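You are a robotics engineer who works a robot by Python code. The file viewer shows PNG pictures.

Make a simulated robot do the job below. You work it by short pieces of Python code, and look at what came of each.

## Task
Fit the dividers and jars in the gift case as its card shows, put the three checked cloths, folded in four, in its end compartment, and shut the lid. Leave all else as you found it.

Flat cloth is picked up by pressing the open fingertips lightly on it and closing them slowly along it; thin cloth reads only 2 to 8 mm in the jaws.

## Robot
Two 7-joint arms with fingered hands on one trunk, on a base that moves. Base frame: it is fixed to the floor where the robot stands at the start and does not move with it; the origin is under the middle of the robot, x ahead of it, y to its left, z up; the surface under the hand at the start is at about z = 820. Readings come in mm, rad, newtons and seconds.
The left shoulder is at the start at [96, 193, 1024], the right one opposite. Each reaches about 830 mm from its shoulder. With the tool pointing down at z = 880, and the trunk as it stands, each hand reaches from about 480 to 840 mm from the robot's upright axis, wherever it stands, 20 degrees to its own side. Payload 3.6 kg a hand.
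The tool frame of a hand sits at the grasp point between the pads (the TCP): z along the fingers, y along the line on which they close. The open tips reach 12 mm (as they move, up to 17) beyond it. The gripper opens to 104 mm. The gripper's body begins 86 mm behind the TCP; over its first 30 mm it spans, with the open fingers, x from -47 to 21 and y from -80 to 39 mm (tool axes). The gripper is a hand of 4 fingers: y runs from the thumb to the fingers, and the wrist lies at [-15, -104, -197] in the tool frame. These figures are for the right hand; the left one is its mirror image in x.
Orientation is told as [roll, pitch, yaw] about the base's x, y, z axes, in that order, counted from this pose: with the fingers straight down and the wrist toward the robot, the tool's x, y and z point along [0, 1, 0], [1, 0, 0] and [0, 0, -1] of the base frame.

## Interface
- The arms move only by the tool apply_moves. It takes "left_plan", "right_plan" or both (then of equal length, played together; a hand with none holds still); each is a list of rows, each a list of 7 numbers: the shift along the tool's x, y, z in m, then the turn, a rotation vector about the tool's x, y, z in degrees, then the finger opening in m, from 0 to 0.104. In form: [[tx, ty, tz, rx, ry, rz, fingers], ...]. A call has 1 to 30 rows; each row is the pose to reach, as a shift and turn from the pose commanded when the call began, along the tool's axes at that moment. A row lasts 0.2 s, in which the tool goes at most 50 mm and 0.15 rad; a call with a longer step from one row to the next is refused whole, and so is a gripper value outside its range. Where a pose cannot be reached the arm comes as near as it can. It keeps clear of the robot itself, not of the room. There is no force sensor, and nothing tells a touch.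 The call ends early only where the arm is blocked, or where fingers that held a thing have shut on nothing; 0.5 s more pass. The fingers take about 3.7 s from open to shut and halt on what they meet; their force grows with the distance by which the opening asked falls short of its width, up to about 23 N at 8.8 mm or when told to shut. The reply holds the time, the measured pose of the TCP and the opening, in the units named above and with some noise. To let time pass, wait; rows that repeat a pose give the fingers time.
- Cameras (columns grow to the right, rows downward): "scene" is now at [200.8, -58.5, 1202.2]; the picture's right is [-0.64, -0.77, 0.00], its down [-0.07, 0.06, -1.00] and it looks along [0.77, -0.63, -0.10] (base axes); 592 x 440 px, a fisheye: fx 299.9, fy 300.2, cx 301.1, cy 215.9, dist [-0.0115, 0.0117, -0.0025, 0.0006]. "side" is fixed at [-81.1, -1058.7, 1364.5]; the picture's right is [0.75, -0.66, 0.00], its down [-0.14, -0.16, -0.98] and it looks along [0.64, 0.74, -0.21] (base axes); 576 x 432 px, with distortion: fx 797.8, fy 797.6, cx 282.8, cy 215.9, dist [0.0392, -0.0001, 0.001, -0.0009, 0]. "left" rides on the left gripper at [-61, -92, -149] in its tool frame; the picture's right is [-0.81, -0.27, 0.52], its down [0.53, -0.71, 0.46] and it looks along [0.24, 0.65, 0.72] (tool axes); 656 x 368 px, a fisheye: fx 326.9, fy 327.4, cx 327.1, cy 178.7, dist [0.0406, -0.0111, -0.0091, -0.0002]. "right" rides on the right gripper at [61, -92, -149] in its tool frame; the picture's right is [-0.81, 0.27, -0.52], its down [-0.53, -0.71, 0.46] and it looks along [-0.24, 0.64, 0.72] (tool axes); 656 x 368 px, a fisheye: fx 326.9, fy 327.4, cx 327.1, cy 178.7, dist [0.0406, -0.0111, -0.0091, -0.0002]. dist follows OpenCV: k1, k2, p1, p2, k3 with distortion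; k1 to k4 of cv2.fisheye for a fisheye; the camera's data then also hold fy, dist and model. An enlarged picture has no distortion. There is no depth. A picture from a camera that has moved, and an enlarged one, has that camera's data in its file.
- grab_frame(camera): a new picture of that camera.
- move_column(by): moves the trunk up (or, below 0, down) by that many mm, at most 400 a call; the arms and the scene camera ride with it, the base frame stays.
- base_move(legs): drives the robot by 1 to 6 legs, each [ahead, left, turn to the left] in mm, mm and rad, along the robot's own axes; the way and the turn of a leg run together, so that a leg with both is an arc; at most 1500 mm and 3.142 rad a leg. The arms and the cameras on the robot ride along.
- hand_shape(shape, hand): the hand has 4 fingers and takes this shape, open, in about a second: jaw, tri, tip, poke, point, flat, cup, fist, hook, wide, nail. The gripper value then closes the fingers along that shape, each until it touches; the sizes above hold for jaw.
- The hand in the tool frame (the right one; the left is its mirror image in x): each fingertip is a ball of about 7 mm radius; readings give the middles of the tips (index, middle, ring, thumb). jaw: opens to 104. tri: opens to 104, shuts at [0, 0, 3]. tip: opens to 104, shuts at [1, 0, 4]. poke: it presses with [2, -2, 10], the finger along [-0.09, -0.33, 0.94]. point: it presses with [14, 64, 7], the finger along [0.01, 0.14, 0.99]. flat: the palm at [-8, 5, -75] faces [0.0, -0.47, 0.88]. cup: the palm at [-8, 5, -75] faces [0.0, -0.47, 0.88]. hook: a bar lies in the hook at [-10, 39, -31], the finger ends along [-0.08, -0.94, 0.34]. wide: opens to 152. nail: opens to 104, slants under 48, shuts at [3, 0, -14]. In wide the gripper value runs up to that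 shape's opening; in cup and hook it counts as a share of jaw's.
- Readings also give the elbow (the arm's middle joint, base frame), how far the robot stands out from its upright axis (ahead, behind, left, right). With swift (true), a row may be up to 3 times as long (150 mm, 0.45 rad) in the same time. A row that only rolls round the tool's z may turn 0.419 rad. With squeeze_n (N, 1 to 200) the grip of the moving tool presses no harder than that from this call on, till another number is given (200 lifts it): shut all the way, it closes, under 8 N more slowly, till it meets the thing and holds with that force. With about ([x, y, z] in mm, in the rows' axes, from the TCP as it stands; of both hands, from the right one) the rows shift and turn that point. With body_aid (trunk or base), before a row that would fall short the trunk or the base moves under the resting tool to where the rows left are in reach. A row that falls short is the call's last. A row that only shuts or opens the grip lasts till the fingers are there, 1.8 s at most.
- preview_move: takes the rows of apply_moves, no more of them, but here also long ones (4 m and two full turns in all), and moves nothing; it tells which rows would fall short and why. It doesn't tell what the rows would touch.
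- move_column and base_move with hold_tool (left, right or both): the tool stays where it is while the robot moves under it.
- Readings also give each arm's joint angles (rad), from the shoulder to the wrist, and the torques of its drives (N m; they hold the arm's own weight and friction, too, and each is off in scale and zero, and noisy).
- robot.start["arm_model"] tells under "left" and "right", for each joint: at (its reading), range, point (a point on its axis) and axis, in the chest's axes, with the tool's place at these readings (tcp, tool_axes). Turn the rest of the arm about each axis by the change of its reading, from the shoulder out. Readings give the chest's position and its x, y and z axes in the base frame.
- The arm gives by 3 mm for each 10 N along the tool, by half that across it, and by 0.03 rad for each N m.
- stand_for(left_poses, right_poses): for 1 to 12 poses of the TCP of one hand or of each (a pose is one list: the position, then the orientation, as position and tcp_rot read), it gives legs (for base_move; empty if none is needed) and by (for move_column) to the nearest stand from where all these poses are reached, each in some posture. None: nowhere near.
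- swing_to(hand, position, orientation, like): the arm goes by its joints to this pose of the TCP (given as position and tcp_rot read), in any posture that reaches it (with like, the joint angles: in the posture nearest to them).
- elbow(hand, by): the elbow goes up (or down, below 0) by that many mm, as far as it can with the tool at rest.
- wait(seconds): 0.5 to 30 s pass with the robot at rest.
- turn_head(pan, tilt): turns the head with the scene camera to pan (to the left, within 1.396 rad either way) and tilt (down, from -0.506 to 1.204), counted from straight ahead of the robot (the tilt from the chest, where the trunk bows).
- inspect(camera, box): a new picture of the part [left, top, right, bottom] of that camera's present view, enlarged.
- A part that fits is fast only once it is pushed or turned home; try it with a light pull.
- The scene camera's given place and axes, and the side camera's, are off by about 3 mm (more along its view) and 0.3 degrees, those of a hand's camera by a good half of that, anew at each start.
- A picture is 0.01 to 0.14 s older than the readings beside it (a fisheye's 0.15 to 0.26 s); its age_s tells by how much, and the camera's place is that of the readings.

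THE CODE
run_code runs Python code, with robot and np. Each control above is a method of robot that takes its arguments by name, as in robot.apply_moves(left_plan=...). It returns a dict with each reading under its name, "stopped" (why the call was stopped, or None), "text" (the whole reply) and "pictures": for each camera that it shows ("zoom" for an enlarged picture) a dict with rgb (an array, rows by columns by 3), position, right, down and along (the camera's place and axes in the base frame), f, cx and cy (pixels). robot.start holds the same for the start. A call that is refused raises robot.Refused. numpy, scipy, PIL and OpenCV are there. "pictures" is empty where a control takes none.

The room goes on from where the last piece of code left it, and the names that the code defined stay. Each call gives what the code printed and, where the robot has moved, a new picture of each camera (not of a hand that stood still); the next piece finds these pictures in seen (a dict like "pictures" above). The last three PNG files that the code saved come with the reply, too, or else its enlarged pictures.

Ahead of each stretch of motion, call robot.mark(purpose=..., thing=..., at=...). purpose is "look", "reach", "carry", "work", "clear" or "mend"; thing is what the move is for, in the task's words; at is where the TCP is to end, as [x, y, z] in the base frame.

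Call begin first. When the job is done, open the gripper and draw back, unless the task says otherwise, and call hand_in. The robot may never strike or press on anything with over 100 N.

Request:
begin()

```text
The code runs in /workdir/runs/start0.
time_s: 0.0
left_position: [450.1, 77.1, 1141.6]
left_tcp_rot: [0.0, 0.002, 0.002]
left_grip_width: 103.7
left_shape: jaw
left_fingertips: [[-5.8, 58.6, 2.7], [11.4, 59.9, 4.1], [27.8, 60.1, 0.3], [-0.1, -59.3, 1.8]]
left_joint angles: [2.864, 0.586, -1.253, 1.82, 1.66, -1.881, 1.25]
left_joint torques: [16.01, -0.93, 5.3, -4.91, -0.83, 0.23, 0.07]
left_elbow: [309.0, 342.0, 1198.0]
right_position: [392.3, -284.6, 1144.7]
right_tcp_rot: [0.0, 0.0, 0.0]
right_grip_width: 103.7
right_shape: jaw
right_fingertips: [[5.4, 57.9, 3.4], [-11.2, 58.5, 3.9], [-28.0, 59.2, 0.1], [-0.6, -59.2, 1.5]]
right_joint angles: [0.878, 2.149, 0.557, 1.944, 2.089, -1.452, 0.618]
right_joint torques: [3.63, 8.01, 4.37, -3.85, -0.31, 0.61, 0.06]
right_elbow: [77.0, -445.0, 1208.0]
trunk travel left (down, up): [-251.0, 285.0]
robot x, y, heading: [2.4, 2.8, -0.005]
stands out: [530.0, 290.0, 410.0, 520.0]
chest position: [79.8, -0.0, 1035.6]
chest axes: [[0.8018, 0.0, -0.5976], [0.0, 1.0, 0.0], [0.5976, 0.0, 0.8018]]
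head pan, tilt: [-0.689, 0.096]
at 0 s; pictures: scene, right, left, side
```

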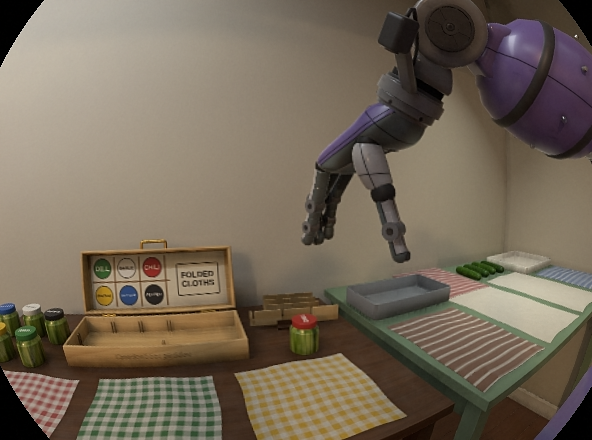

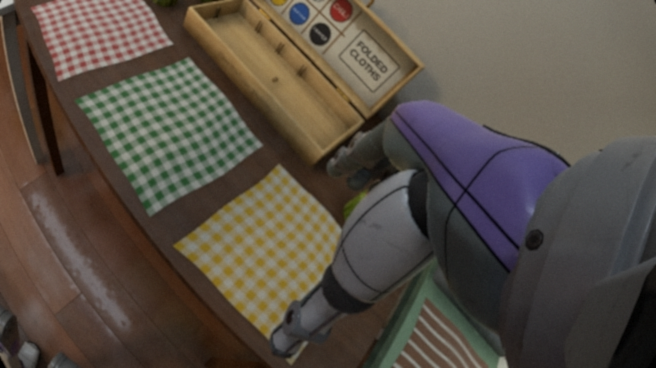

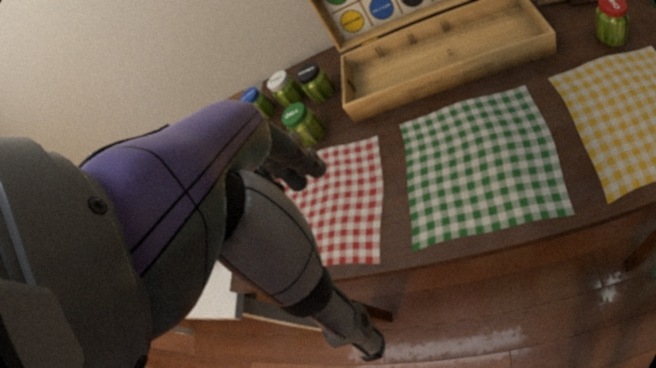

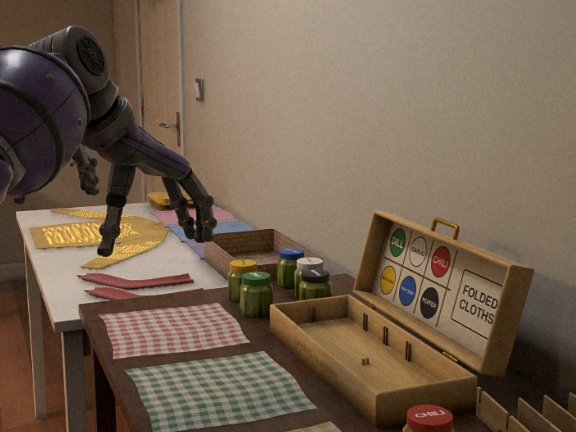

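```python
import numpy as np, cv2, json
from PIL import Image
print(robot.start.keys())
for k,v in robot.start.items():
    if k not in('pictures','text'): print(k,v)
for c,p in robot.start['pictures'].items():
    print(c,{k:v for k,v in p.items() if k!='rgb'})
r=robot.inspect(camera='scene',box=[60,230,260,380])
Image.fromarray(r['pictures']['zoom']['rgb']).save('a.png')
print({k:(v if k!='rgb' else v.shape) for k,v in r['pictures']['zoom'].items()})
r=robot.inspect(camera='scene',box=[235,270,355,360])
Image.fromarray(r['pictures']['zoom']['rgb']).save('b.png')
r=robot.inspect(camera='side',box=[256,192,576,432])
Image.fromarray(r['pictures']['zoom']['rgb']).save('c.png')
```

```text
dict_keys(['stopped', 'text', 'time_s', 'left_position', 'left_tcp_rot', 'left_grip_width', 'left_shape', 'left_fingertips', 'left_joint angles', 'left_joint torques', 'left_elbow', 'right_position', 'right_tcp_rot', 'right_grip_width', 'right_shape', 'right_fingertips', 'right_joint angles', 'right_joint torques', 'right_elbow', 'trunk travel left (down, up)', 'robot x, y, heading', 'stands out', 'chest position', 'chest axes', 'head pan, tilt', 'pictures', 'arm_model'])
stopped None
time_s 0.0
left_position [450.1, 77.1, 1141.6]
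left_tcp_rot [0.0, 0.002, 0.002]
left_grip_width 103.7
left_shape jaw
left_fingertips [[-5.8, 58.6, 2.7], [11.4, 59.9, 4.1], [27.8, 60.1, 0.3], [-0.1, -59.3, 1.8]]
left_joint angles [2.864, 0.586, -1.253, 1.82, 1.66, -1.881, 1.25]
left_joint torques [16.01, -0.93, 5.3, -4.91, -0.83, 0.23, 0.07]
left_elbow [309.0, 342.0, 1198.0]
right_position [392.3, -284.6, 1144.7]
right_tcp_rot [0.0, 0.0, 0.0]
right_grip_width 103.7
right_shape jaw
right_fingertips [[5.4, 57.9, 3.4], [-11.2, 58.5, 3.9], [-28.0, 59.2, 0.1], [-0.6, -59.2, 1.5]]
right_joint angles [0.878, 2.149, 0.557, 1.944, 2.089, -1.452, 0.618]
right_joint torques [3.63, 8.01, 4.37, -3.85, -0.31, 0.61, 0.06]
right_elbow [77.0, -445.0, 1208.0]
trunk travel left (down, up) [-251.0, 285.0]
robot x, y, heading [2.4, 2.8, -0.005]
stands out [530.0, 290.0, 410.0, 520.0]
chest position [79.8, -0.0, 1035.6]
chest axes [[0.8018, 0.0, -0.5976], [0.0, 1.0, 0.0], [0.5976, 0.0, 0.8018]]
head pan, tilt [-0.689, 0.096]
arm_model {'left': {'at': [2.86443, 0.58643, -1.25315, 1.81985, 1.65963, -1.88164, 1.25], 'range': [[-1.15192, 2.96706], [-0.40143, 2.56563], [-2.56563, 2.56563], [0.03491, 2.51327], [-2.86234, 2.86234], [-2.00713, 2.00713], [-3.00197, 3.00197]], 'point': [[20.0, 124.6, 0.0], [20.0, 192.6, 0.0], [41.3, 244.4, 75.0], [86.5, 342.2, 267.2], [72.7, 268.9, 328.7], [32.0, 92.0, 402.2], [84.8, 92.0, 386.7]], 'axis': [[0.0, -1.0, 0.0], [-0.9618, 0.0, 0.2736], [-0.2279, -0.5534, -0.8011], [0.961, -0.2601, -0.0937], [0.2079, 0.9033, -0.3754], [-0.2668, -0.3168, -0.9102], [-0.9596, -0.0007, 0.2815]], 'slides': [False, False, False, False, False, False, False], 'tcp': [233.5, 77.1, 306.3], 'tool_axes': [[-0.0011, 1.0, -0.0013], [0.8023, 0.0017, 0.5969], [0.5969, -0.0004, -0.8023]]}, 'right': {'at': [0.87738, 2.14937, 0.55763, 1.94447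, 2.08881, -1.45194, 0.6182], 'range': [[-1.15192, 2.96706], [-0.40143, 2.56563], [-2.56563, 2.56563], [0.03491, 2.51327], [-2.86234, 2.86234], [-2.00713, 2.00713], [-3.00197, 3.00197]], 'point': [[20.0, -124.6, 0.0], [20.0, -192.6, 0.0], [-19.4, -271.0, 32.7], [-105.3, -445.4, 136.3], [-83.1, -412.1, 224.3], [-16.3, -299.5, 369.9], [36.5, -299.5, 354.5]], 'axis': [[0.0, -1.0, 0.0], [-0.6391, 0.0, -0.7691], [-0.4205, -0.8373, 0.3495], [-0.8846, 0.464, 0.0472], [0.3412, 0.5749, 0.7437], [0.1618, -0.8152, 0.556], [0.9599, -0.0007, -0.2803]], 'slides': [False, False, False, False, False, False, False], 'tcp': [185.3, -284.6, 274.3], 'tool_axes': [[0.0008, 1.0, 0.0003], [0.8016, -0.0008, 0.5979], [0.5979, -0.0002, -0.8016]]}}
scene {'position': array([ 200.8,  -58.5, 1202.2]), 'right': array([-0.6365, -0.7713,  0.    ]), 'down': array([-0.0745,  0.0614, -0.9953]), 'along': array([ 0.7677, -0.6335, -0.0965]), 'f': 299.9, 'cx': 301.1, 'cy': 215.9, 'fy': 300.2, 'dist': array([-0.0115,  0.0117, -0.0025,  0.0006]), 'model': 'fisheye', 'age_s': 0.174}
right {'position': array([ 301. , -223.7, 1294.5]), 'right': array([ 0.2754, -0.81  ,  0.5177]), 'down': array([-0.7134, -0.5332, -0.4547]), 'along': array([ 0.6444, -0.244 , -0.7247]), 'f': 326.9, 'cx': 327.1, 'cy': 178.7, 'fy': 327.4, 'dist': array([ 0.0406, -0.0111, -0.0091, -0.0002]), 'model': 'fisheye', 'age_s': 0.258}
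left {'position': array([ 358.4,   16.6, 1290.6]), 'right': array([-0.274 , -0.8116, -0.5161]), 'down': array([-0.7154,  0.5305, -0.4547]), 'along': array([ 0.6428,  0.2446, -0.726 ]), 'f': 326.9, 'cx': 327.1, 'cy': 178.7, 'fy': 327.4, 'dist': array([ 0.0406, -0.0111, -0.0091, -0.0002]), 'model': 'fisheye', 'age_s': 0.239}
side {'position': array([  -81.1, -1058.7,  1364.5]), 'right': array([ 0.7538, -0.6571,  0.    ]), 'down': array([-0.1381, -0.1585, -0.9777]), 'along': array([ 0.6424,  0.737 , -0.2102]), 'f': 797.8, 'cx': 282.8, 'cy': 215.9, 'fy': 797.6, 'dist': array([ 0.0392, -0.0001,  0.001 , -0.0009,  0.    ]), 'model': 'radial', 'age_s': 0.022}
{'position': array([ 200.8,  -58.5, 1202.2]), 'right': array([-0.6365, -0.7713,  0.    ]), 'down': array([-0.0745,  0.0614, -0.9953]), 'along': array([ 0.7677, -0.6335, -0.0965]), 'f': 548.5, 'cx': 667.5, 'cy': 55.8, 'age_s': 0.174, 'rgb': (592, 592, 3)}
at 0 s; pictures: a.png, b.png, c.png
```

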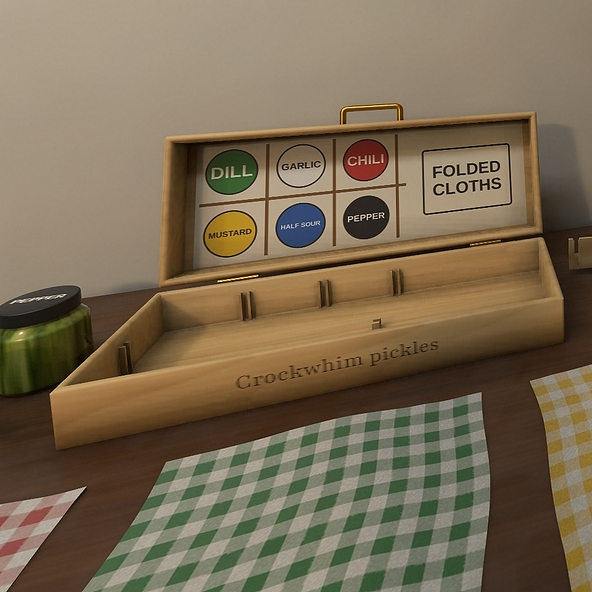

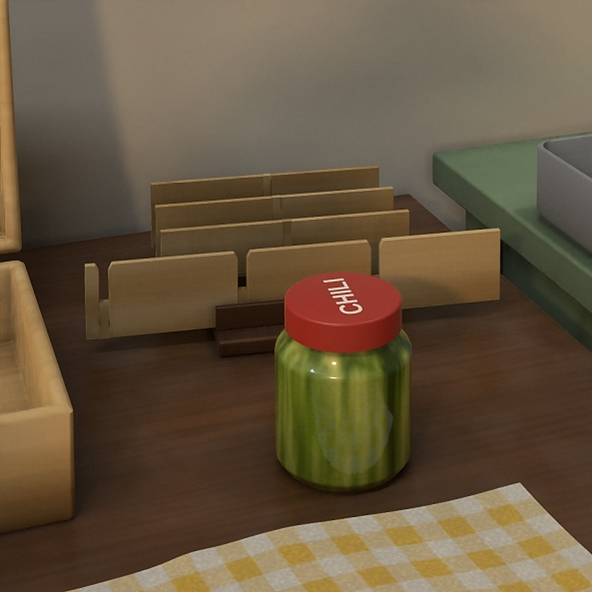

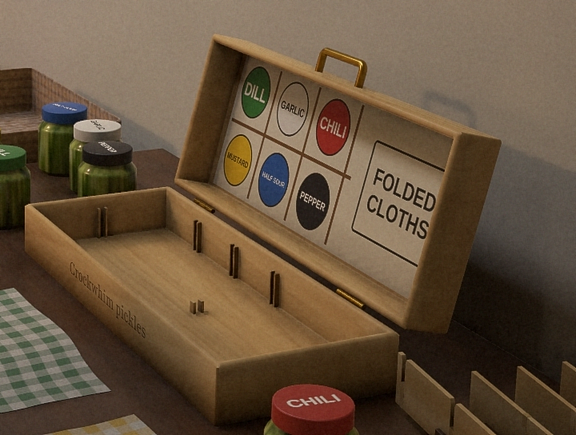

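```python
from scipy.spatial.transform import Rotation as Rot
from scipy.optimize import least_squares
np.set_printoptions(precision=1,suppress=True,linewidth=160)
def ray(p,uv):
    u,v=uv
    fx=p['f'];fy=p.get('fy',fx)
    x=(u-p['cx'])/fx;y=(v-p['cy'])/fy
    m=p.get('model')
    if m=='fisheye':
        td=np.hypot(x,y);k=p['dist'];t=td
        for _ in range(20):
            f=t*(1+k[0]*t**2+k[1]*t**4+k[2]*t**6+k[3]*t**8)-td
            df=1+3*k[0]*t**2+5*k[1]*t**4+7*k[2]*t**6+9*k[3]*t**8
            t-=f/df
        d=np.array([np.sin(t)*x/max(td,1e-9),np.sin(t)*y/max(td,1e-9),np.cos(t)])
    elif m=='radial':
        q=cv2.undistortPoints(np.array([[[u,v]]],float),np.array([[fx,0,p['cx']],[0,fy,p['cy']],[0,0,1]]),np.array(p['dist'],float))[0,0]
        d=np.array([q[0],q[1],1])
    else: d=np.array([x,y,1])
    w=d[0]*np.array(p['right'])+d[1]*np.array(p['down'])+d[2]*np.array(p['along'])
    return np.array(p['position'],float),w/np.linalg.norm(w)
def proj(p,P):
    P=np.atleast_2d(np.array(P,float))-np.array(p['position'])
    c=np.stack([P@np.array(p['right']),P@np.array(p['down']),P@np.array(p['along'])],1)
    fx=p['f'];fy=p.get('fy',fx);m=p.get('model')
    if m=='fisheye':
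        r=np.hypot(c[:,0],c[:,1]);t=np.arctan2(r,c[:,2]);k=p['dist']
        td=t*(1+k[0]*t**2+k[1]*t**4+k[2]*t**6+k[3]*t**8)
        x=td*c[:,0]/np.maximum(r,1e-9);y=td*c[:,1]/np.maximum(r,1e-9)
    else:
        x=c[:,0]/c[:,2];y=c[:,1]/c[:,2]
        if m=='radial':
            k1,k2,p1,p2,k3=p['dist'];r2=x*x+y*y;g=1+k1*r2+k2*r2**2+k3*r2**3
            x,y=x*g+2*p1*x*y+p2*(r2+2*x*x),y*g+p1*(r2+2*y*y)+2*p2*x*y
    return np.stack([fx*x+p['cx'],fy*y+p['cy']],1)
def onz(p,uv,z):
    o,d=ray(p,uv);return o+d*(z-o[2])/d[2]
def tri(*obs):
    A=np.zeros((3,3));b=np.zeros(3);R=[ray(p,uv) for p,uv in obs]
    for o,d in R:
        M=np.eye(3)-np.outer(d,d);A+=M;b+=M@o
    X=np.linalg.solve(A,b)
    return X,[round(float(np.linalg.norm(np.cross(X-o,d))),1) for o,d in R]
def zoom(cam,box,name=None):
    p=robot.inspect(camera=cam,box=[int(b) for b in box])['pictures']['zoom']
    if name: Image.fromarray(p['rgb']).save(name+'.png')
    return p
def ortho(p,x0,x1,y0,y1,z,s=2.0,name=None,grid=50):
    # picture: up = +x, right = -y
    H=int((x1-x0)*s);W=int((y1-y0)*s)
    xs=x1-(np.arange(H)+.5)/s;ys=y1-(np.arange(W)+.5)/s
    X,Y=np.meshgrid(xs,ys,indexing='ij')
    uv=proj(p,np.stack([X.ravel(),Y.ravel(),np.full(X.size,z)],1)).astype(np.float32)
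    im=cv2.remap(p['rgb'],uv[:,0].reshape(H,W),uv[:,1].reshape(H,W),cv2.INTER_CUBIC)
    im=im.copy()
    if grid:
        ov=im.copy()
        for x in np.arange(np.ceil(x0/grid)*grid,x1,grid):
            r=int((x1-x)*s);cv2.line(ov,(0,r),(W,r),(0,255,255),1);cv2.putText(im,str(int(x)),(2,r-2),0,0.4,(255,255,255),1);cv2.putText(ov,str(int(x)),(2,r-2),0,0.4,(255,255,255),1)
        for y in np.arange(np.ceil(y0/grid)*grid,y1,grid):
            c=int((y1-y)*s);cv2.line(ov,(c,0),(c,H),(0,255,255),1);cv2.putText(im,str(int(y)),(c+2,12),0,0.4,(255,255,255),1);cv2.putText(ov,str(int(y)),(c+2,12),0,0.4,(255,255,255),1)
        im=cv2.addWeighted(ov,0.35,im,0.65,0)
    if name: Image.fromarray(im).save(name+'.png')
    return im
S0=robot.start['pictures']
ortho(S0['left'],350,1000,-600,500,820,1.0,'a')
ortho(S0['right'],350,1000,-600,500,820,1.0,'b')
ortho(S0['scene'],350,1000,-600,500,820,1.0,'c')
```

```text
at 0 s; pictures: a.png, b.png, c.png
```

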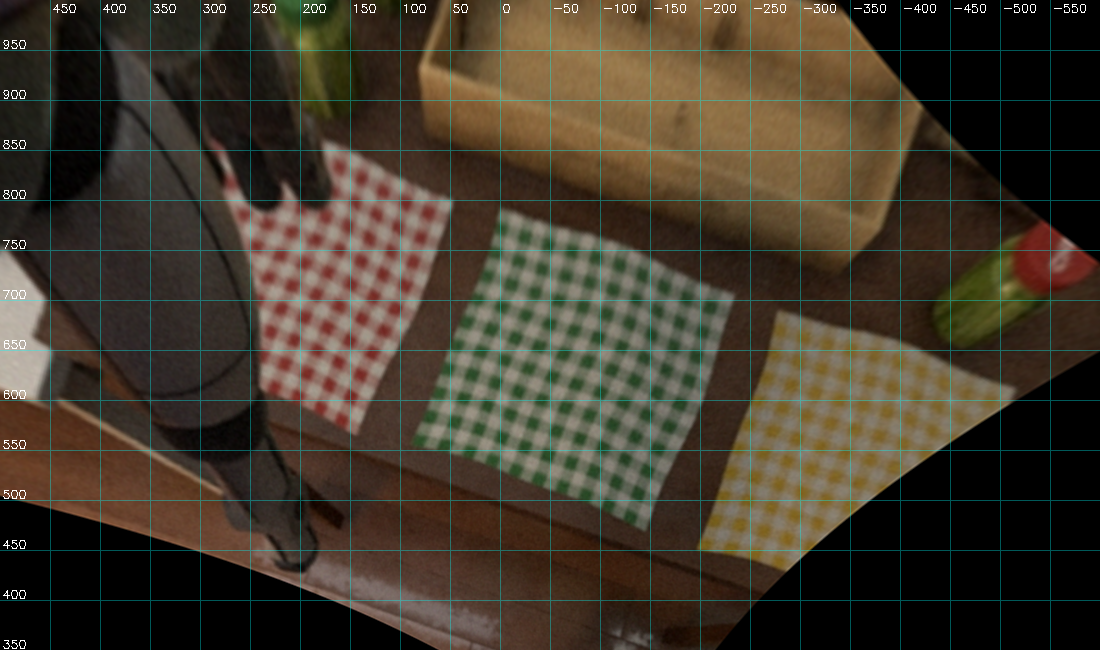

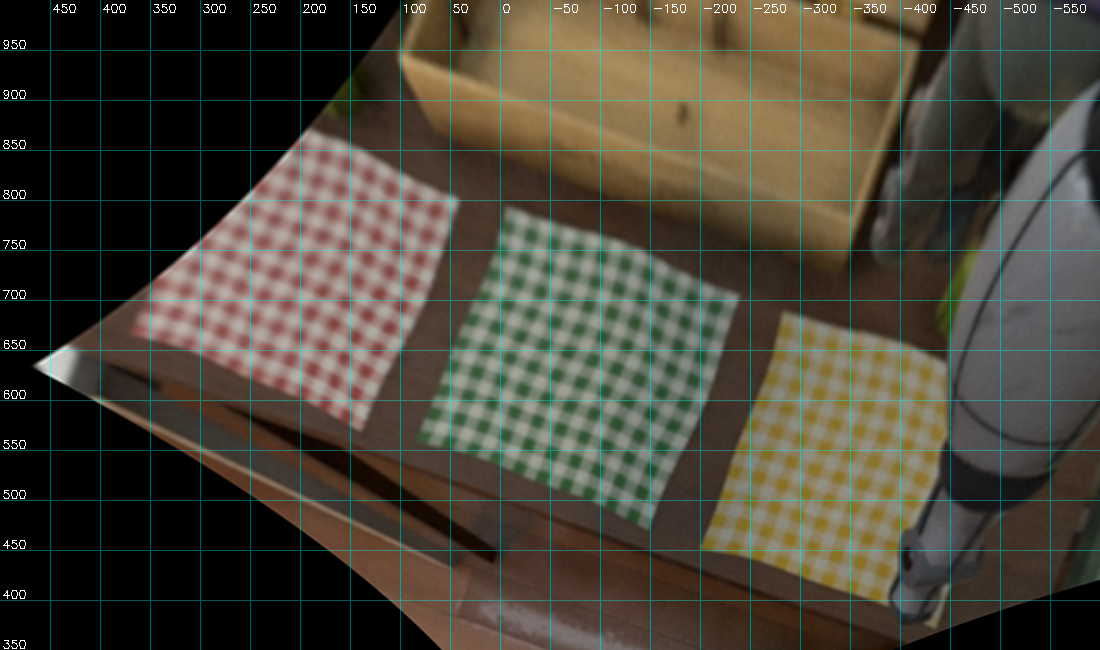

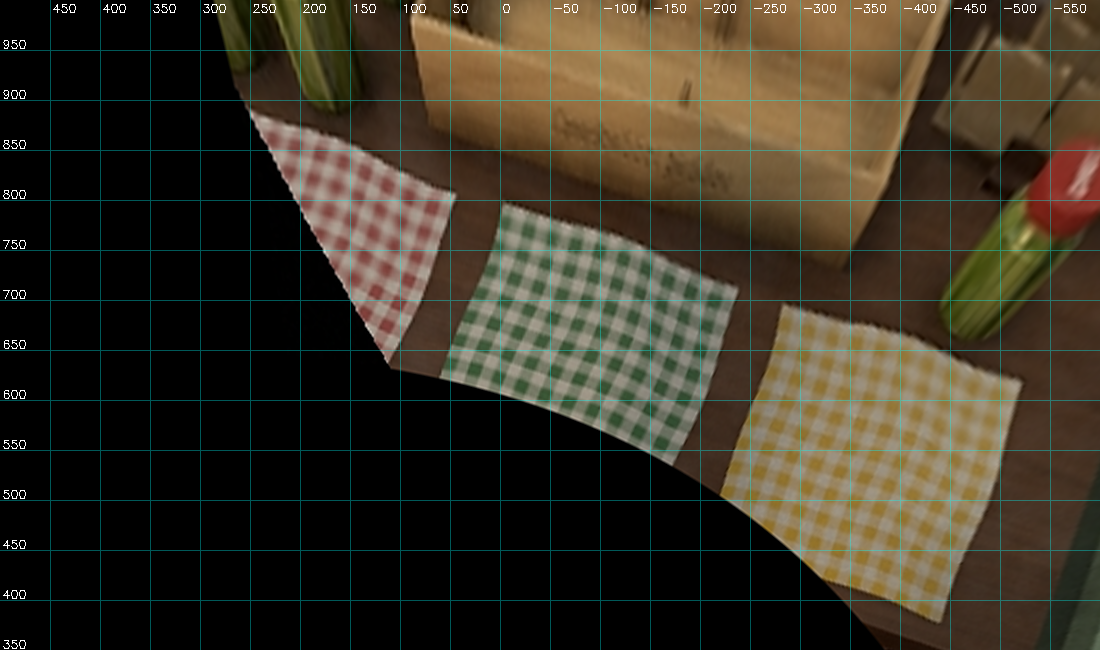

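```python
Z={}
Z['s1']=zoom('scene',[55,295,155,375],'a')
Z['s2']=zoom('scene',[150,290,260,375],'b')
Z['d1']=zoom('side',[260,280,420,400],'c')
for k,p in Z.items(): print(k,p['f'],p['cx'],p['cy'],p['rgb'].shape,p['along'])
```

```text
s1 841.3 1050.7 -167.6 (592, 592, 3) [ 0.8 -0.6 -0.1]
s2 1232.6 765.3 -263.1 (592, 592, 3) [ 0.8 -0.6 -0.1]
d1 2874.3 82.1 -228.7 (435, 576, 3) [ 0.6  0.7 -0.2]
at 0 s; pictures: a.png, b.png, c.png
```

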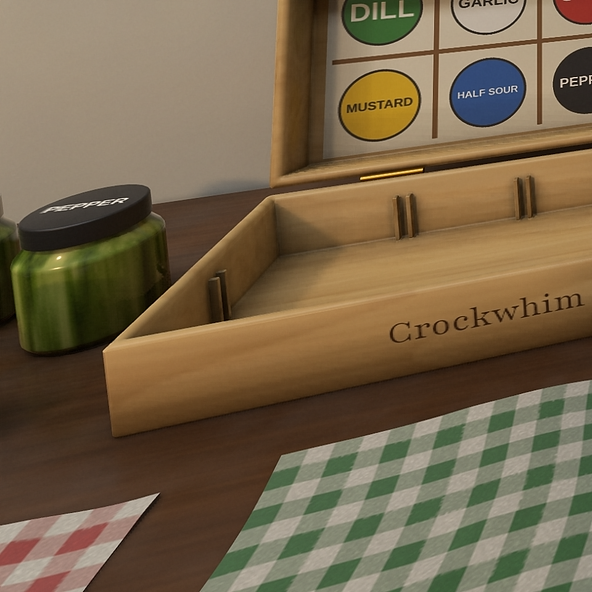

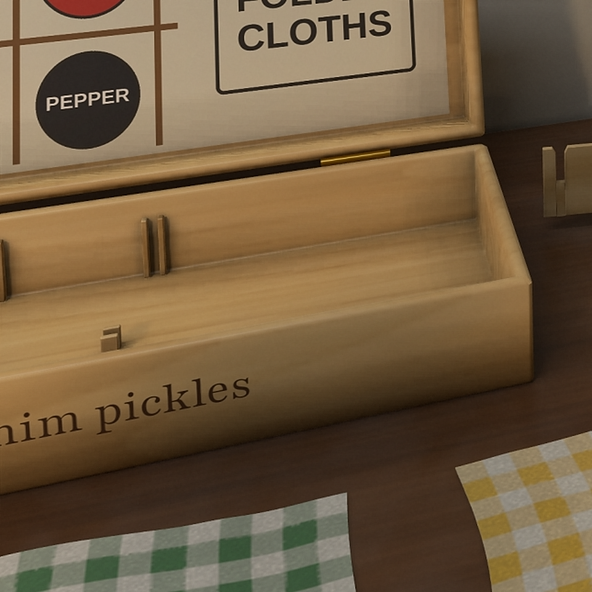

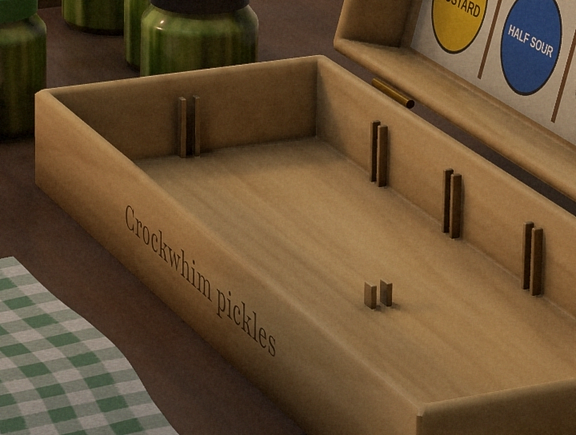

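```python
Z['d2']=zoom('side',[356,312,516,432],'a')
Z['d3']=zoom('side',[456,342,576,432],'b')
Z['d4']=zoom('side',[215,235,345,333],'c')
for k,p in Z.items(): print(k,p['f'],p['cx'],p['cy'],p['rgb'].shape,p['along'])
```

```text
s1 841.3 1050.7 -167.6 (592, 592, 3) [ 0.8 -0.6 -0.1]
s2 1232.6 765.3 -263.1 (592, 592, 3) [ 0.8 -0.6 -0.1]
d1 2874.3 82.1 -228.7 (435, 576, 3) [ 0.6  0.7 -0.2]
d2 2881.7 -263.8 -344.2 (435, 576, 3) [ 0.6  0.7 -0.2]
d3 3856.1 -833.7 -605.0 (435, 576, 3) [ 0.6  0.7 -0.2]
d4 3536.0 300.2 -84.1 (435, 576, 3) [ 0.6  0.7 -0.2]
at 0 s; pictures: a.png, b.png, c.png
```

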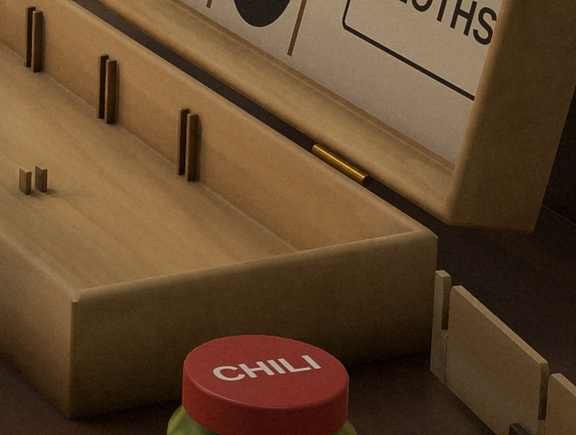

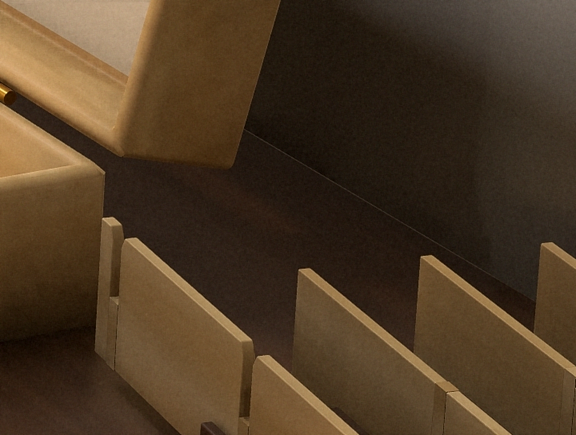

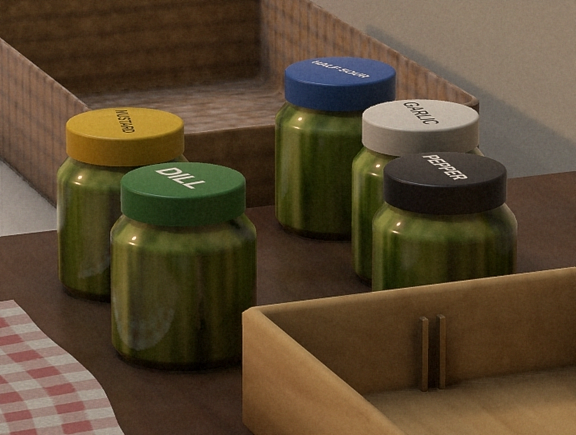

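```python
pts={}
pts['FLtop']=tri((Z['s1'],(104,350)),(Z['d1'],(36,93)))
pts['FLbot']=tri((Z['s1'],(113,437)),(Z['d1'],(36,183)))
pts['BLtop']=tri((Z['s1'],(272,195)),(Z['d1'],(322,56)))
pts['FRtop']=tri((Z['s2'],(531,283)),(Z['d2'],(75,298)))
pts['FRbot']=tri((Z['s2'],(533,380)),(Z['d2'],(72,418)))
pts['BRtop']=tri((Z['s2'],(486,146)),(Z['d2'],(437,235)))
pts['Lguide top']=tri((Z['s1'],(217,274)),(Z['d1'],(188,97)))
pts['g1top']=tri((Z['s1'],(405,195)),(Z['d1'],(379,124)))
pts['g1bot']=tri((Z['s1'],(407,238)),(Z['d1'],(378,183)))
pts['g2top']=tri((Z['s1'],(525,177)),(Z['d1'],(452,173)))
pts['g3top']=tri((Z['s2'],(154,218)),(Z['d1'],(533,226)))
pts['g3bot']=tri((Z['s2'],(157,275)),(Z['d1'],(530,292)))
pts['floorguide top']=tri((Z['s2'],(111,331)),(Z['d1'],(378,283)))
for k,v in pts.items(): print(k,v)
Z['s3']=zoom('scene',[240,280,345,360],'a')
Z['s4']=zoom('scene',[0,290,80,380],'b')
Z['s5']=zoom('scene',[70,228,245,325],'c')
```

```text
FLtop (array([868.5,  67.9, 872. ]), [1.0, 1.0])
FLbot (array([868.6,  68.4, 820.6]), [0.7, 0.7])
BLtop (array([1026.2,    8.1,  873.8]), [0.9, 0.9])
FRtop (array([ 724.9, -340.2,  872.4]), [0.5, 0.5])
FRbot (array([ 725. , -340.4,  820.8]), [0.9, 0.9])
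BRtop (array([ 886.6, -397.5,  871.8]), [0.4, 0.4])
Lguide top (array([945.6,  30.9, 862. ]), [0.9, 0.9])
g1top (array([991.4, -68.3, 861.9]), [0.8, 0.8])
g1bot (array([992.3, -67.4, 827.7]), [0.1, 0.1])
g2top (array([ 964.7, -143.6,  861.8]), [0.9, 0.9])
g3top (array([ 939.7, -217.7,  861.3]), [0.9, 0.9])
g3bot (array([ 939.3, -217.7,  827.6]), [0.8, 0.8])
floorguide top (array([ 871.9, -180.6,  839.3]), [1.2, 1.2])
at 0 s; pictures: a.png, b.png, c.png
```

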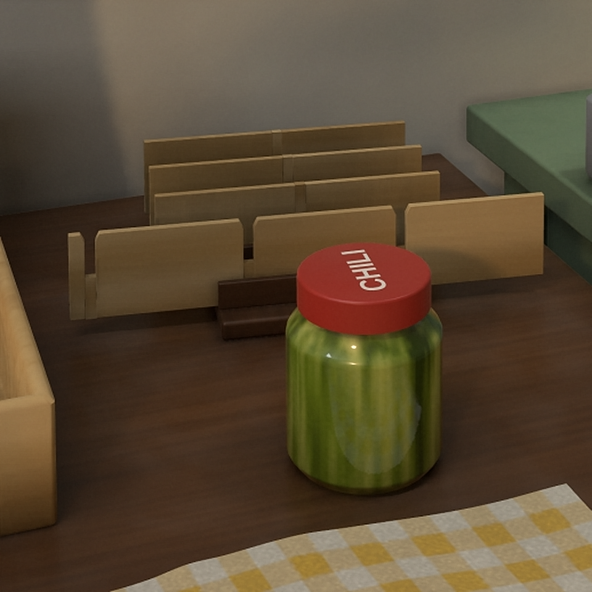

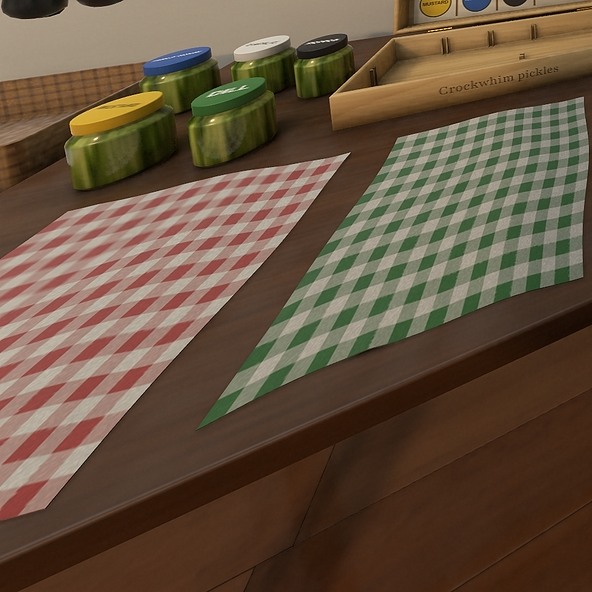

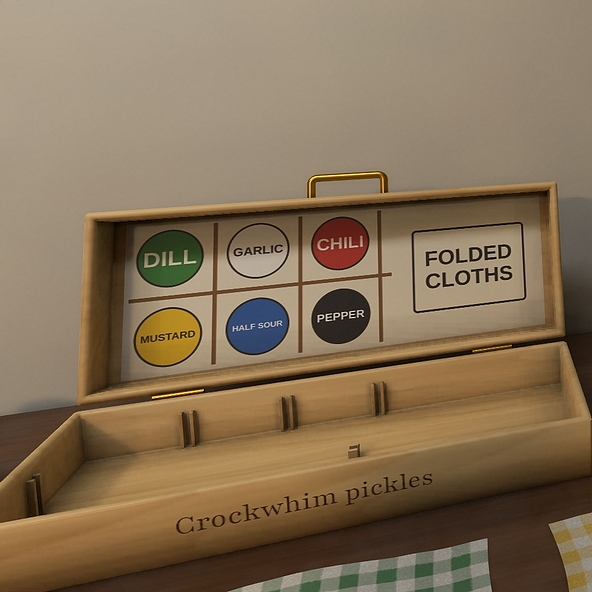

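```python
TH=np.radians(-19.3)
O=np.array([868.5,68.0,0])
RT=Rot.from_euler('z',TH).as_matrix()   # table frame: X away, Y left
def W(p): return O+RT@np.array(p,float)
def T(P): return RT.T@(np.array(P,float)-O)
for k,v in pts.items(): print(k,T(v[0]))
def triT(*obs):
    X,e=tri(*obs);return T(X),e
print('long stub top',triT((Z['s3'],(68,234)),(Z['d3'],(102,220))))
print('long stub bot',triT((Z['s3'],(70,320)),(Z['d3'],(95,350))))
print('long slot1 right top',triT((Z['s3'],(100,231)),(Z['d3'],(125,240))))
print('long slot2 left top',triT((Z['s3'],(238,220)),(Z['d3'],(244,343))))
print('s1 left top',triT((Z['s3'],(154,195)),(Z['d3'],(298,270))))
print('s2 left top',triT((Z['s3'],(149,167)),(Z['d3'],(420,257))))
print('s3 left top',triT((Z['s3'],(144,141)),(Z['d3'],(541,244))))
print('s1 mid top',triT((Z['s3'],(299,183)),(Z['d3'],(441,389))))
print('chili',triT((Z['s3'],(364,269)),(Z['d2'],(266,366))))
for n,a,b in [('mustard',(117,110),(125,124)),('dill',(228,91),(183,181)),('half',(177,57),(340,72)),('garlic',(262,45),(421,115)),('pepper',(322,43),(445,168))]:
    print(n,triT((Z['s4'],a),(Z['d4'],b)))
Z['d5']=zoom('side',[345,195,545,385],'a')
Z['d6']=zoom('side',[70,285,330,432],'b')
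```

```text
FLtop [  0.   -0.1 872. ]
FLbot [ -0.    0.4 820.6]
BLtop [168.7  -4.4 873.8]
FRtop [  -0.6 -432.7  872.4]
FRbot [  -0.4 -432.9  820.8]
BRtop [ 170.9 -433.3  871.8]
Lguide top [ 85.1  -9.6 862. ]
g1top [161.  -88.  861.9]
g1bot [161.6 -86.9 827.7]
g2top [ 160.7 -168.   861.8]
g3top [ 161.7 -246.1  861.3]
g3bot [ 161.2 -246.2  827.6]
floorguide top [  85.4 -233.5  839.3]
long stub top (array([ 148.2, -465.2,  873.5]), [1.9, 1.9])
long stub bot (array([ 148.1, -465.1,  829.9]), [1.1, 1.1])
long slot1 right top (array([ 145.5, -480.6,  873.9]), [1.9, 1.9])
long slot2 left top (array([ 136.8, -549.5,  873. ]), [1.7, 1.7])
s1 left top (array([ 181.1, -516.4,  873.5]), [1.8, 1.8])
s2 left top (array([ 220.3, -522.7,  873.4]), [1.6, 1.6])
s3 left top (array([ 260. , -528.8,  873.4]), [1.6, 1.6])
s1 mid top (array([ 169.6, -593.3,  873.4]), [2.0, 2.0])
chili (array([   3. , -566.9,  903.7]), [1.1, 1.1])
mustard (array([ 16.6, 207.6, 899.7]), [1.0, 1.0])
dill (array([ 10.6, 106.1, 901.1]), [1.0, 1.0])
half (array([153.4, 262.2, 900.8]), [0.3, 0.3])
garlic (array([157.9, 168.4, 900.5]), [0.4, 0.4])
pepper (array([129.7,  76.3, 901.1]), [0.5, 0.5])
at 0 s; pictures: a.png, b.png
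```

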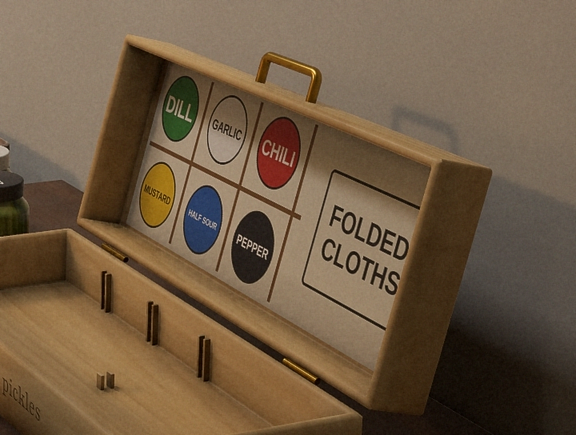

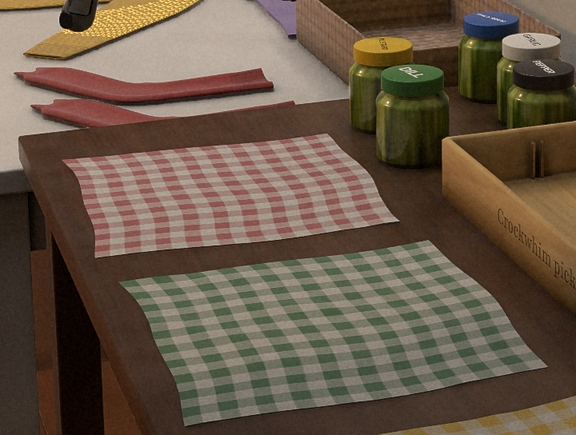

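```python
print('lid TL',triT((Z['s5'],(85,214)),(Z['d5'],(126,36))))
print('lid TR',triT((Z['s5'],(557,183)),(Z['d5'],(443,160))))
print('lid BL',triT((Z['s5'],(78,404)),(Z['d5'],(78,219))))
print('lid BR',triT((Z['s5'],(566,336)),(Z['d5'],(372,408))))
print('handle L',triT((Z['s5'],(312,178)),(Z['d5'],(267,56))))
print('handle R',triT((Z['s5'],(384,174)),(Z['d5'],(317,73))))
print('handle Lfoot',triT((Z['s5'],(311,197)),(Z['d5'],(259,81))))
print('hinge L',triT((Z['s5'],(178,394)),(Z['d5'],(115,252))))
print('hinge R',triT((Z['s5'],(492,348)),(Z['d5'],(301,371))))
for n,uv in [('red FL',(62,160)),('red FR',(96,257)),('red BL',(328,134)),('red BR',(399,221)),('g FL',(119,281)),('g FR',(184,425)),('g BL',(430,240)),('g BR',(547,367)),('table FL',(20,137))]:
    print(n,T(onz(Z['d6'],uv,821)))
robot.mark(purpose='look',thing='floor and table legs',at=robot.start['right_position'])
r=robot.turn_head(pan=-0.3,tilt=0.55)
print(r['text'])
```

```text
lid TL (array([ 222.4,    1. , 1041.4]), [1.0, 1.0])
lid TR (array([ 223.1, -433.6, 1041.5]), [0.1, 0.1])
lid BL (array([178.4,  -0.1, 878.7]), [1.2, 1.2])
lid BR (array([ 177.6, -434.4,  876.3]), [0.1, 0.1])
handle L (array([ 248. , -182.2, 1058.8]), [0.9, 0.9])
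handle R (array([ 247.6, -251.3, 1059.3]), [0.3, 0.3])
handle Lfoot (array([ 242.2, -181.3, 1039.3]), [1.1, 1.1])
hinge L (array([175.6, -75.7, 874. ]), [0.5, 0.5])
hinge R (array([ 174.7, -355.9,  874.5]), [1.4, 1.4])
red FL [-295.7  214.5  821. ]
red FR [-308.3  -32.   821. ]
red BL [-44.4 196.  821. ]
red BR [-57.7 -47.4 821. ]
g FL [-300.4  -87.   821. ]
g FR [-306.1 -335.2  821. ]
g BL [-48.4 -96.9 821. ]
g BR [ -55.2 -345.3  821. ]
table FL [-322.4  297.3  821. ]
time_s: 1.3
left_position: [450.1, 77.1, 1141.6]
left_tcp_rot: [0.0, 0.002, 0.002]
left_grip_width: 103.7
left_shape: jaw
left_fingertips: [[-5.8, 58.6, 2.7], [11.4, 59.9, 4.1], [27.8, 60.1, 0.3], [-0.1, -59.3, 1.8]]
left_joint angles: [2.864, 0.586, -1.253, 1.82, 1.66, -1.881, 1.25]
left_joint torques: [16.16, -1.0, 5.04, -4.77, -0.84, 0.24, 0.1]
left_elbow: [309.0, 342.0, 1198.0]
right_position: [392.3, -284.6, 1144.7]
right_tcp_rot: [0.0, 0.0, 0.0]
right_grip_width: 103.7
right_shape: jaw
right_fingertips: [[5.4, 57.9, 3.4], [-11.2, 58.5, 3.9], [-28.0, 59.2, 0.1], [-0.6, -59.2, 1.5]]
right_joint angles: [0.878, 2.149, 0.557, 1.944, 2.089, -1.452, 0.618]
right_joint torques: [3.87, 8.26, 4.52, -3.94, -0.27, 0.63, 0.01]
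right_elbow: [77.0, -445.0, 1208.0]
trunk travel left (down, up): [-251.0, 285.0]
robot x, y, heading: [2.4, 2.8, -0.005]
stands out: [530.0, 290.0, 410.0, 520.0]
chest position: [79.8, -0.0, 1035.6]
chest axes: [[0.8018, 0.0, -0.5976], [0.0, 1.0, 0.0], [0.5976, 0.0, 0.8018]]
head pan, tilt: [-0.3, 0.552]
at 1 s; pictures: scene, side
```

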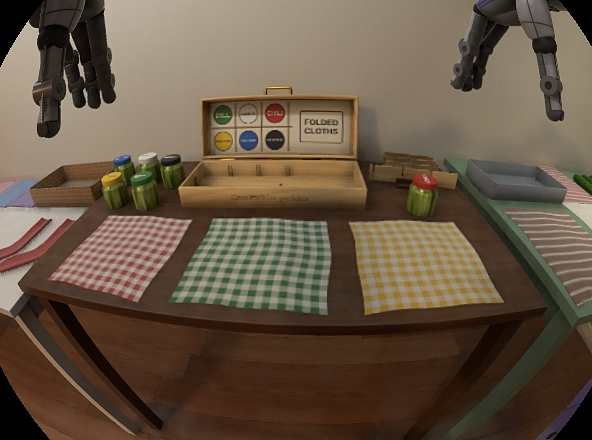

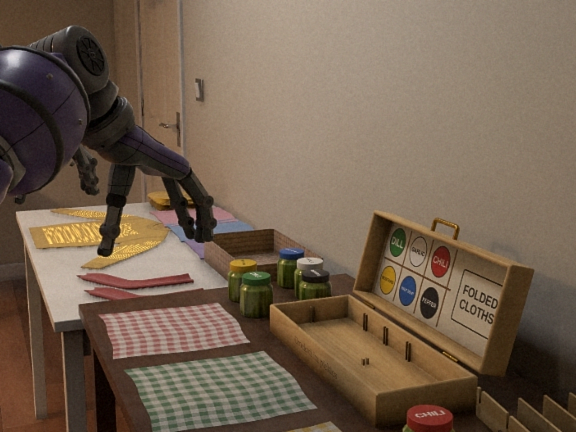

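```python
def orthoT(p,x0,x1,y0,y1,z,s=2.0,name=None,grid=50):
    q=dict(p);q['position']=T(p['position'])
    for k in('right','down','along'): q[k]=RT.T@np.array(p[k])
    return ortho(q,x0,x1,y0,y1,z,s,name,grid)
P1=seen['scene']
print({k:v for k,v in P1.items() if k!='rgb'})
orthoT(P1,-450,350,-950,500,821,0.9,'a')
Z['t1']=zoom('scene',[360,135,470,225],'b')
Z['t2']=zoom('scene',[170,140,375,215],'c')
for uv in [(160,428),(135,435),(20,285),(545,312),(445,436)]:
    print(uv,T(onz(P1,uv,0)),T(onz(P1,uv,820)))
```

```text
{'position': array([ 215.6,  -26.6, 1160.2]), 'right': array([-0.3, -1. ,  0. ]), 'down': array([-0.5,  0.2, -0.9]), 'along': array([ 0.8, -0.3, -0.5]), 'f': 299.9, 'cx': 301.1, 'cy': 215.9, 'fy': 300.2, 'dist': array([-0.,  0., -0.,  0.]), 'model': 'fisheye', 'age_s': 0.206}
(160, 428) [-296.1  256.5    0. ] [-500.2 -140.4  820. ]
(135, 435) [-356.9  353.9    0. ] [-518.1 -111.8  820. ]
(20, 285) [ 293.9 1725.9    0. ] [-327.2  290.5  820. ]
(545, 312) [  270.3 -1718.7     0. ] [-334.2 -719.6  820. ]
(445, 436) [-293.4 -848.9    0. ] [-499.5 -464.5  820. ]
at 1 s; pictures: a.png, b.png, c.png
```

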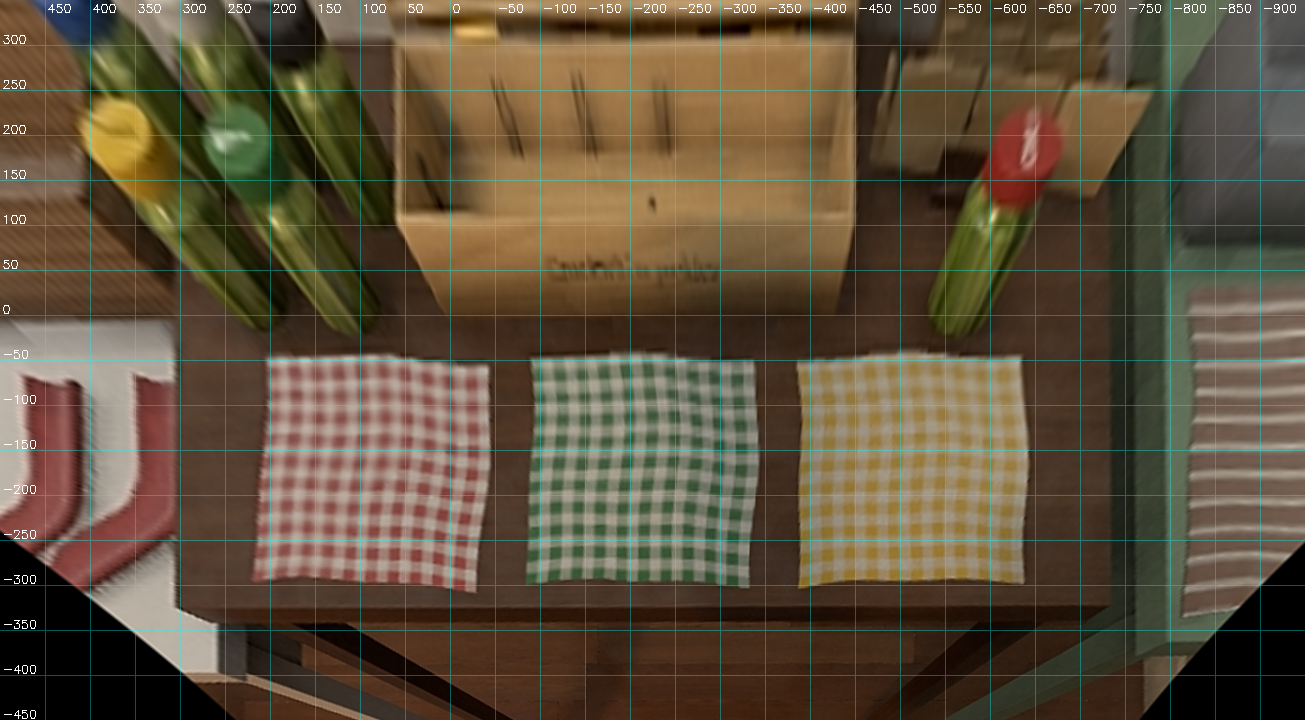

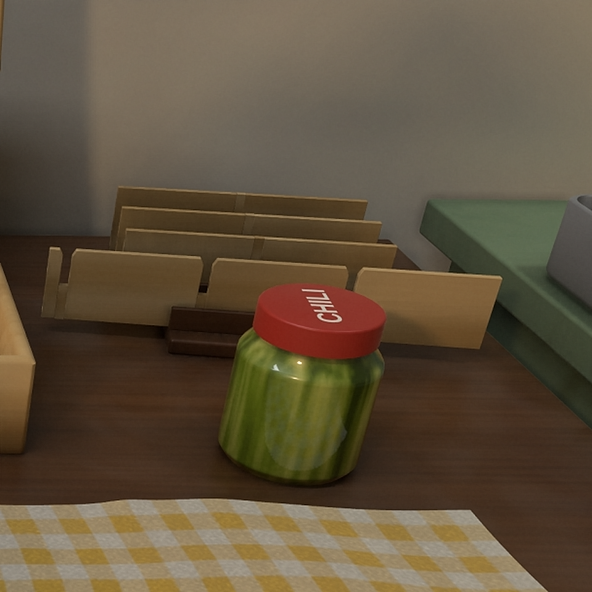

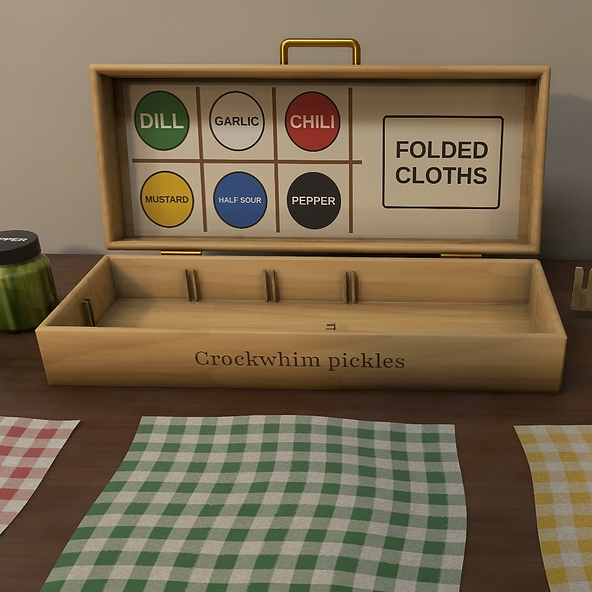

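```python
robot.mark(purpose='look',thing='base clearance under the table',at=robot.start['right_position'])
r=robot.turn_head(pan=-0.1,tilt=1.2)
P2=r['pictures'].get('scene') or robot.grab_frame(camera='scene')['pictures']['scene']
print(P2['position'])
ortho(P2,-300,900,-900,700,0,0.6,'a',100)
```

```text
[ 185.6   -5.5 1111.3]
at 3 s; pictures: scene, side, a.png
```

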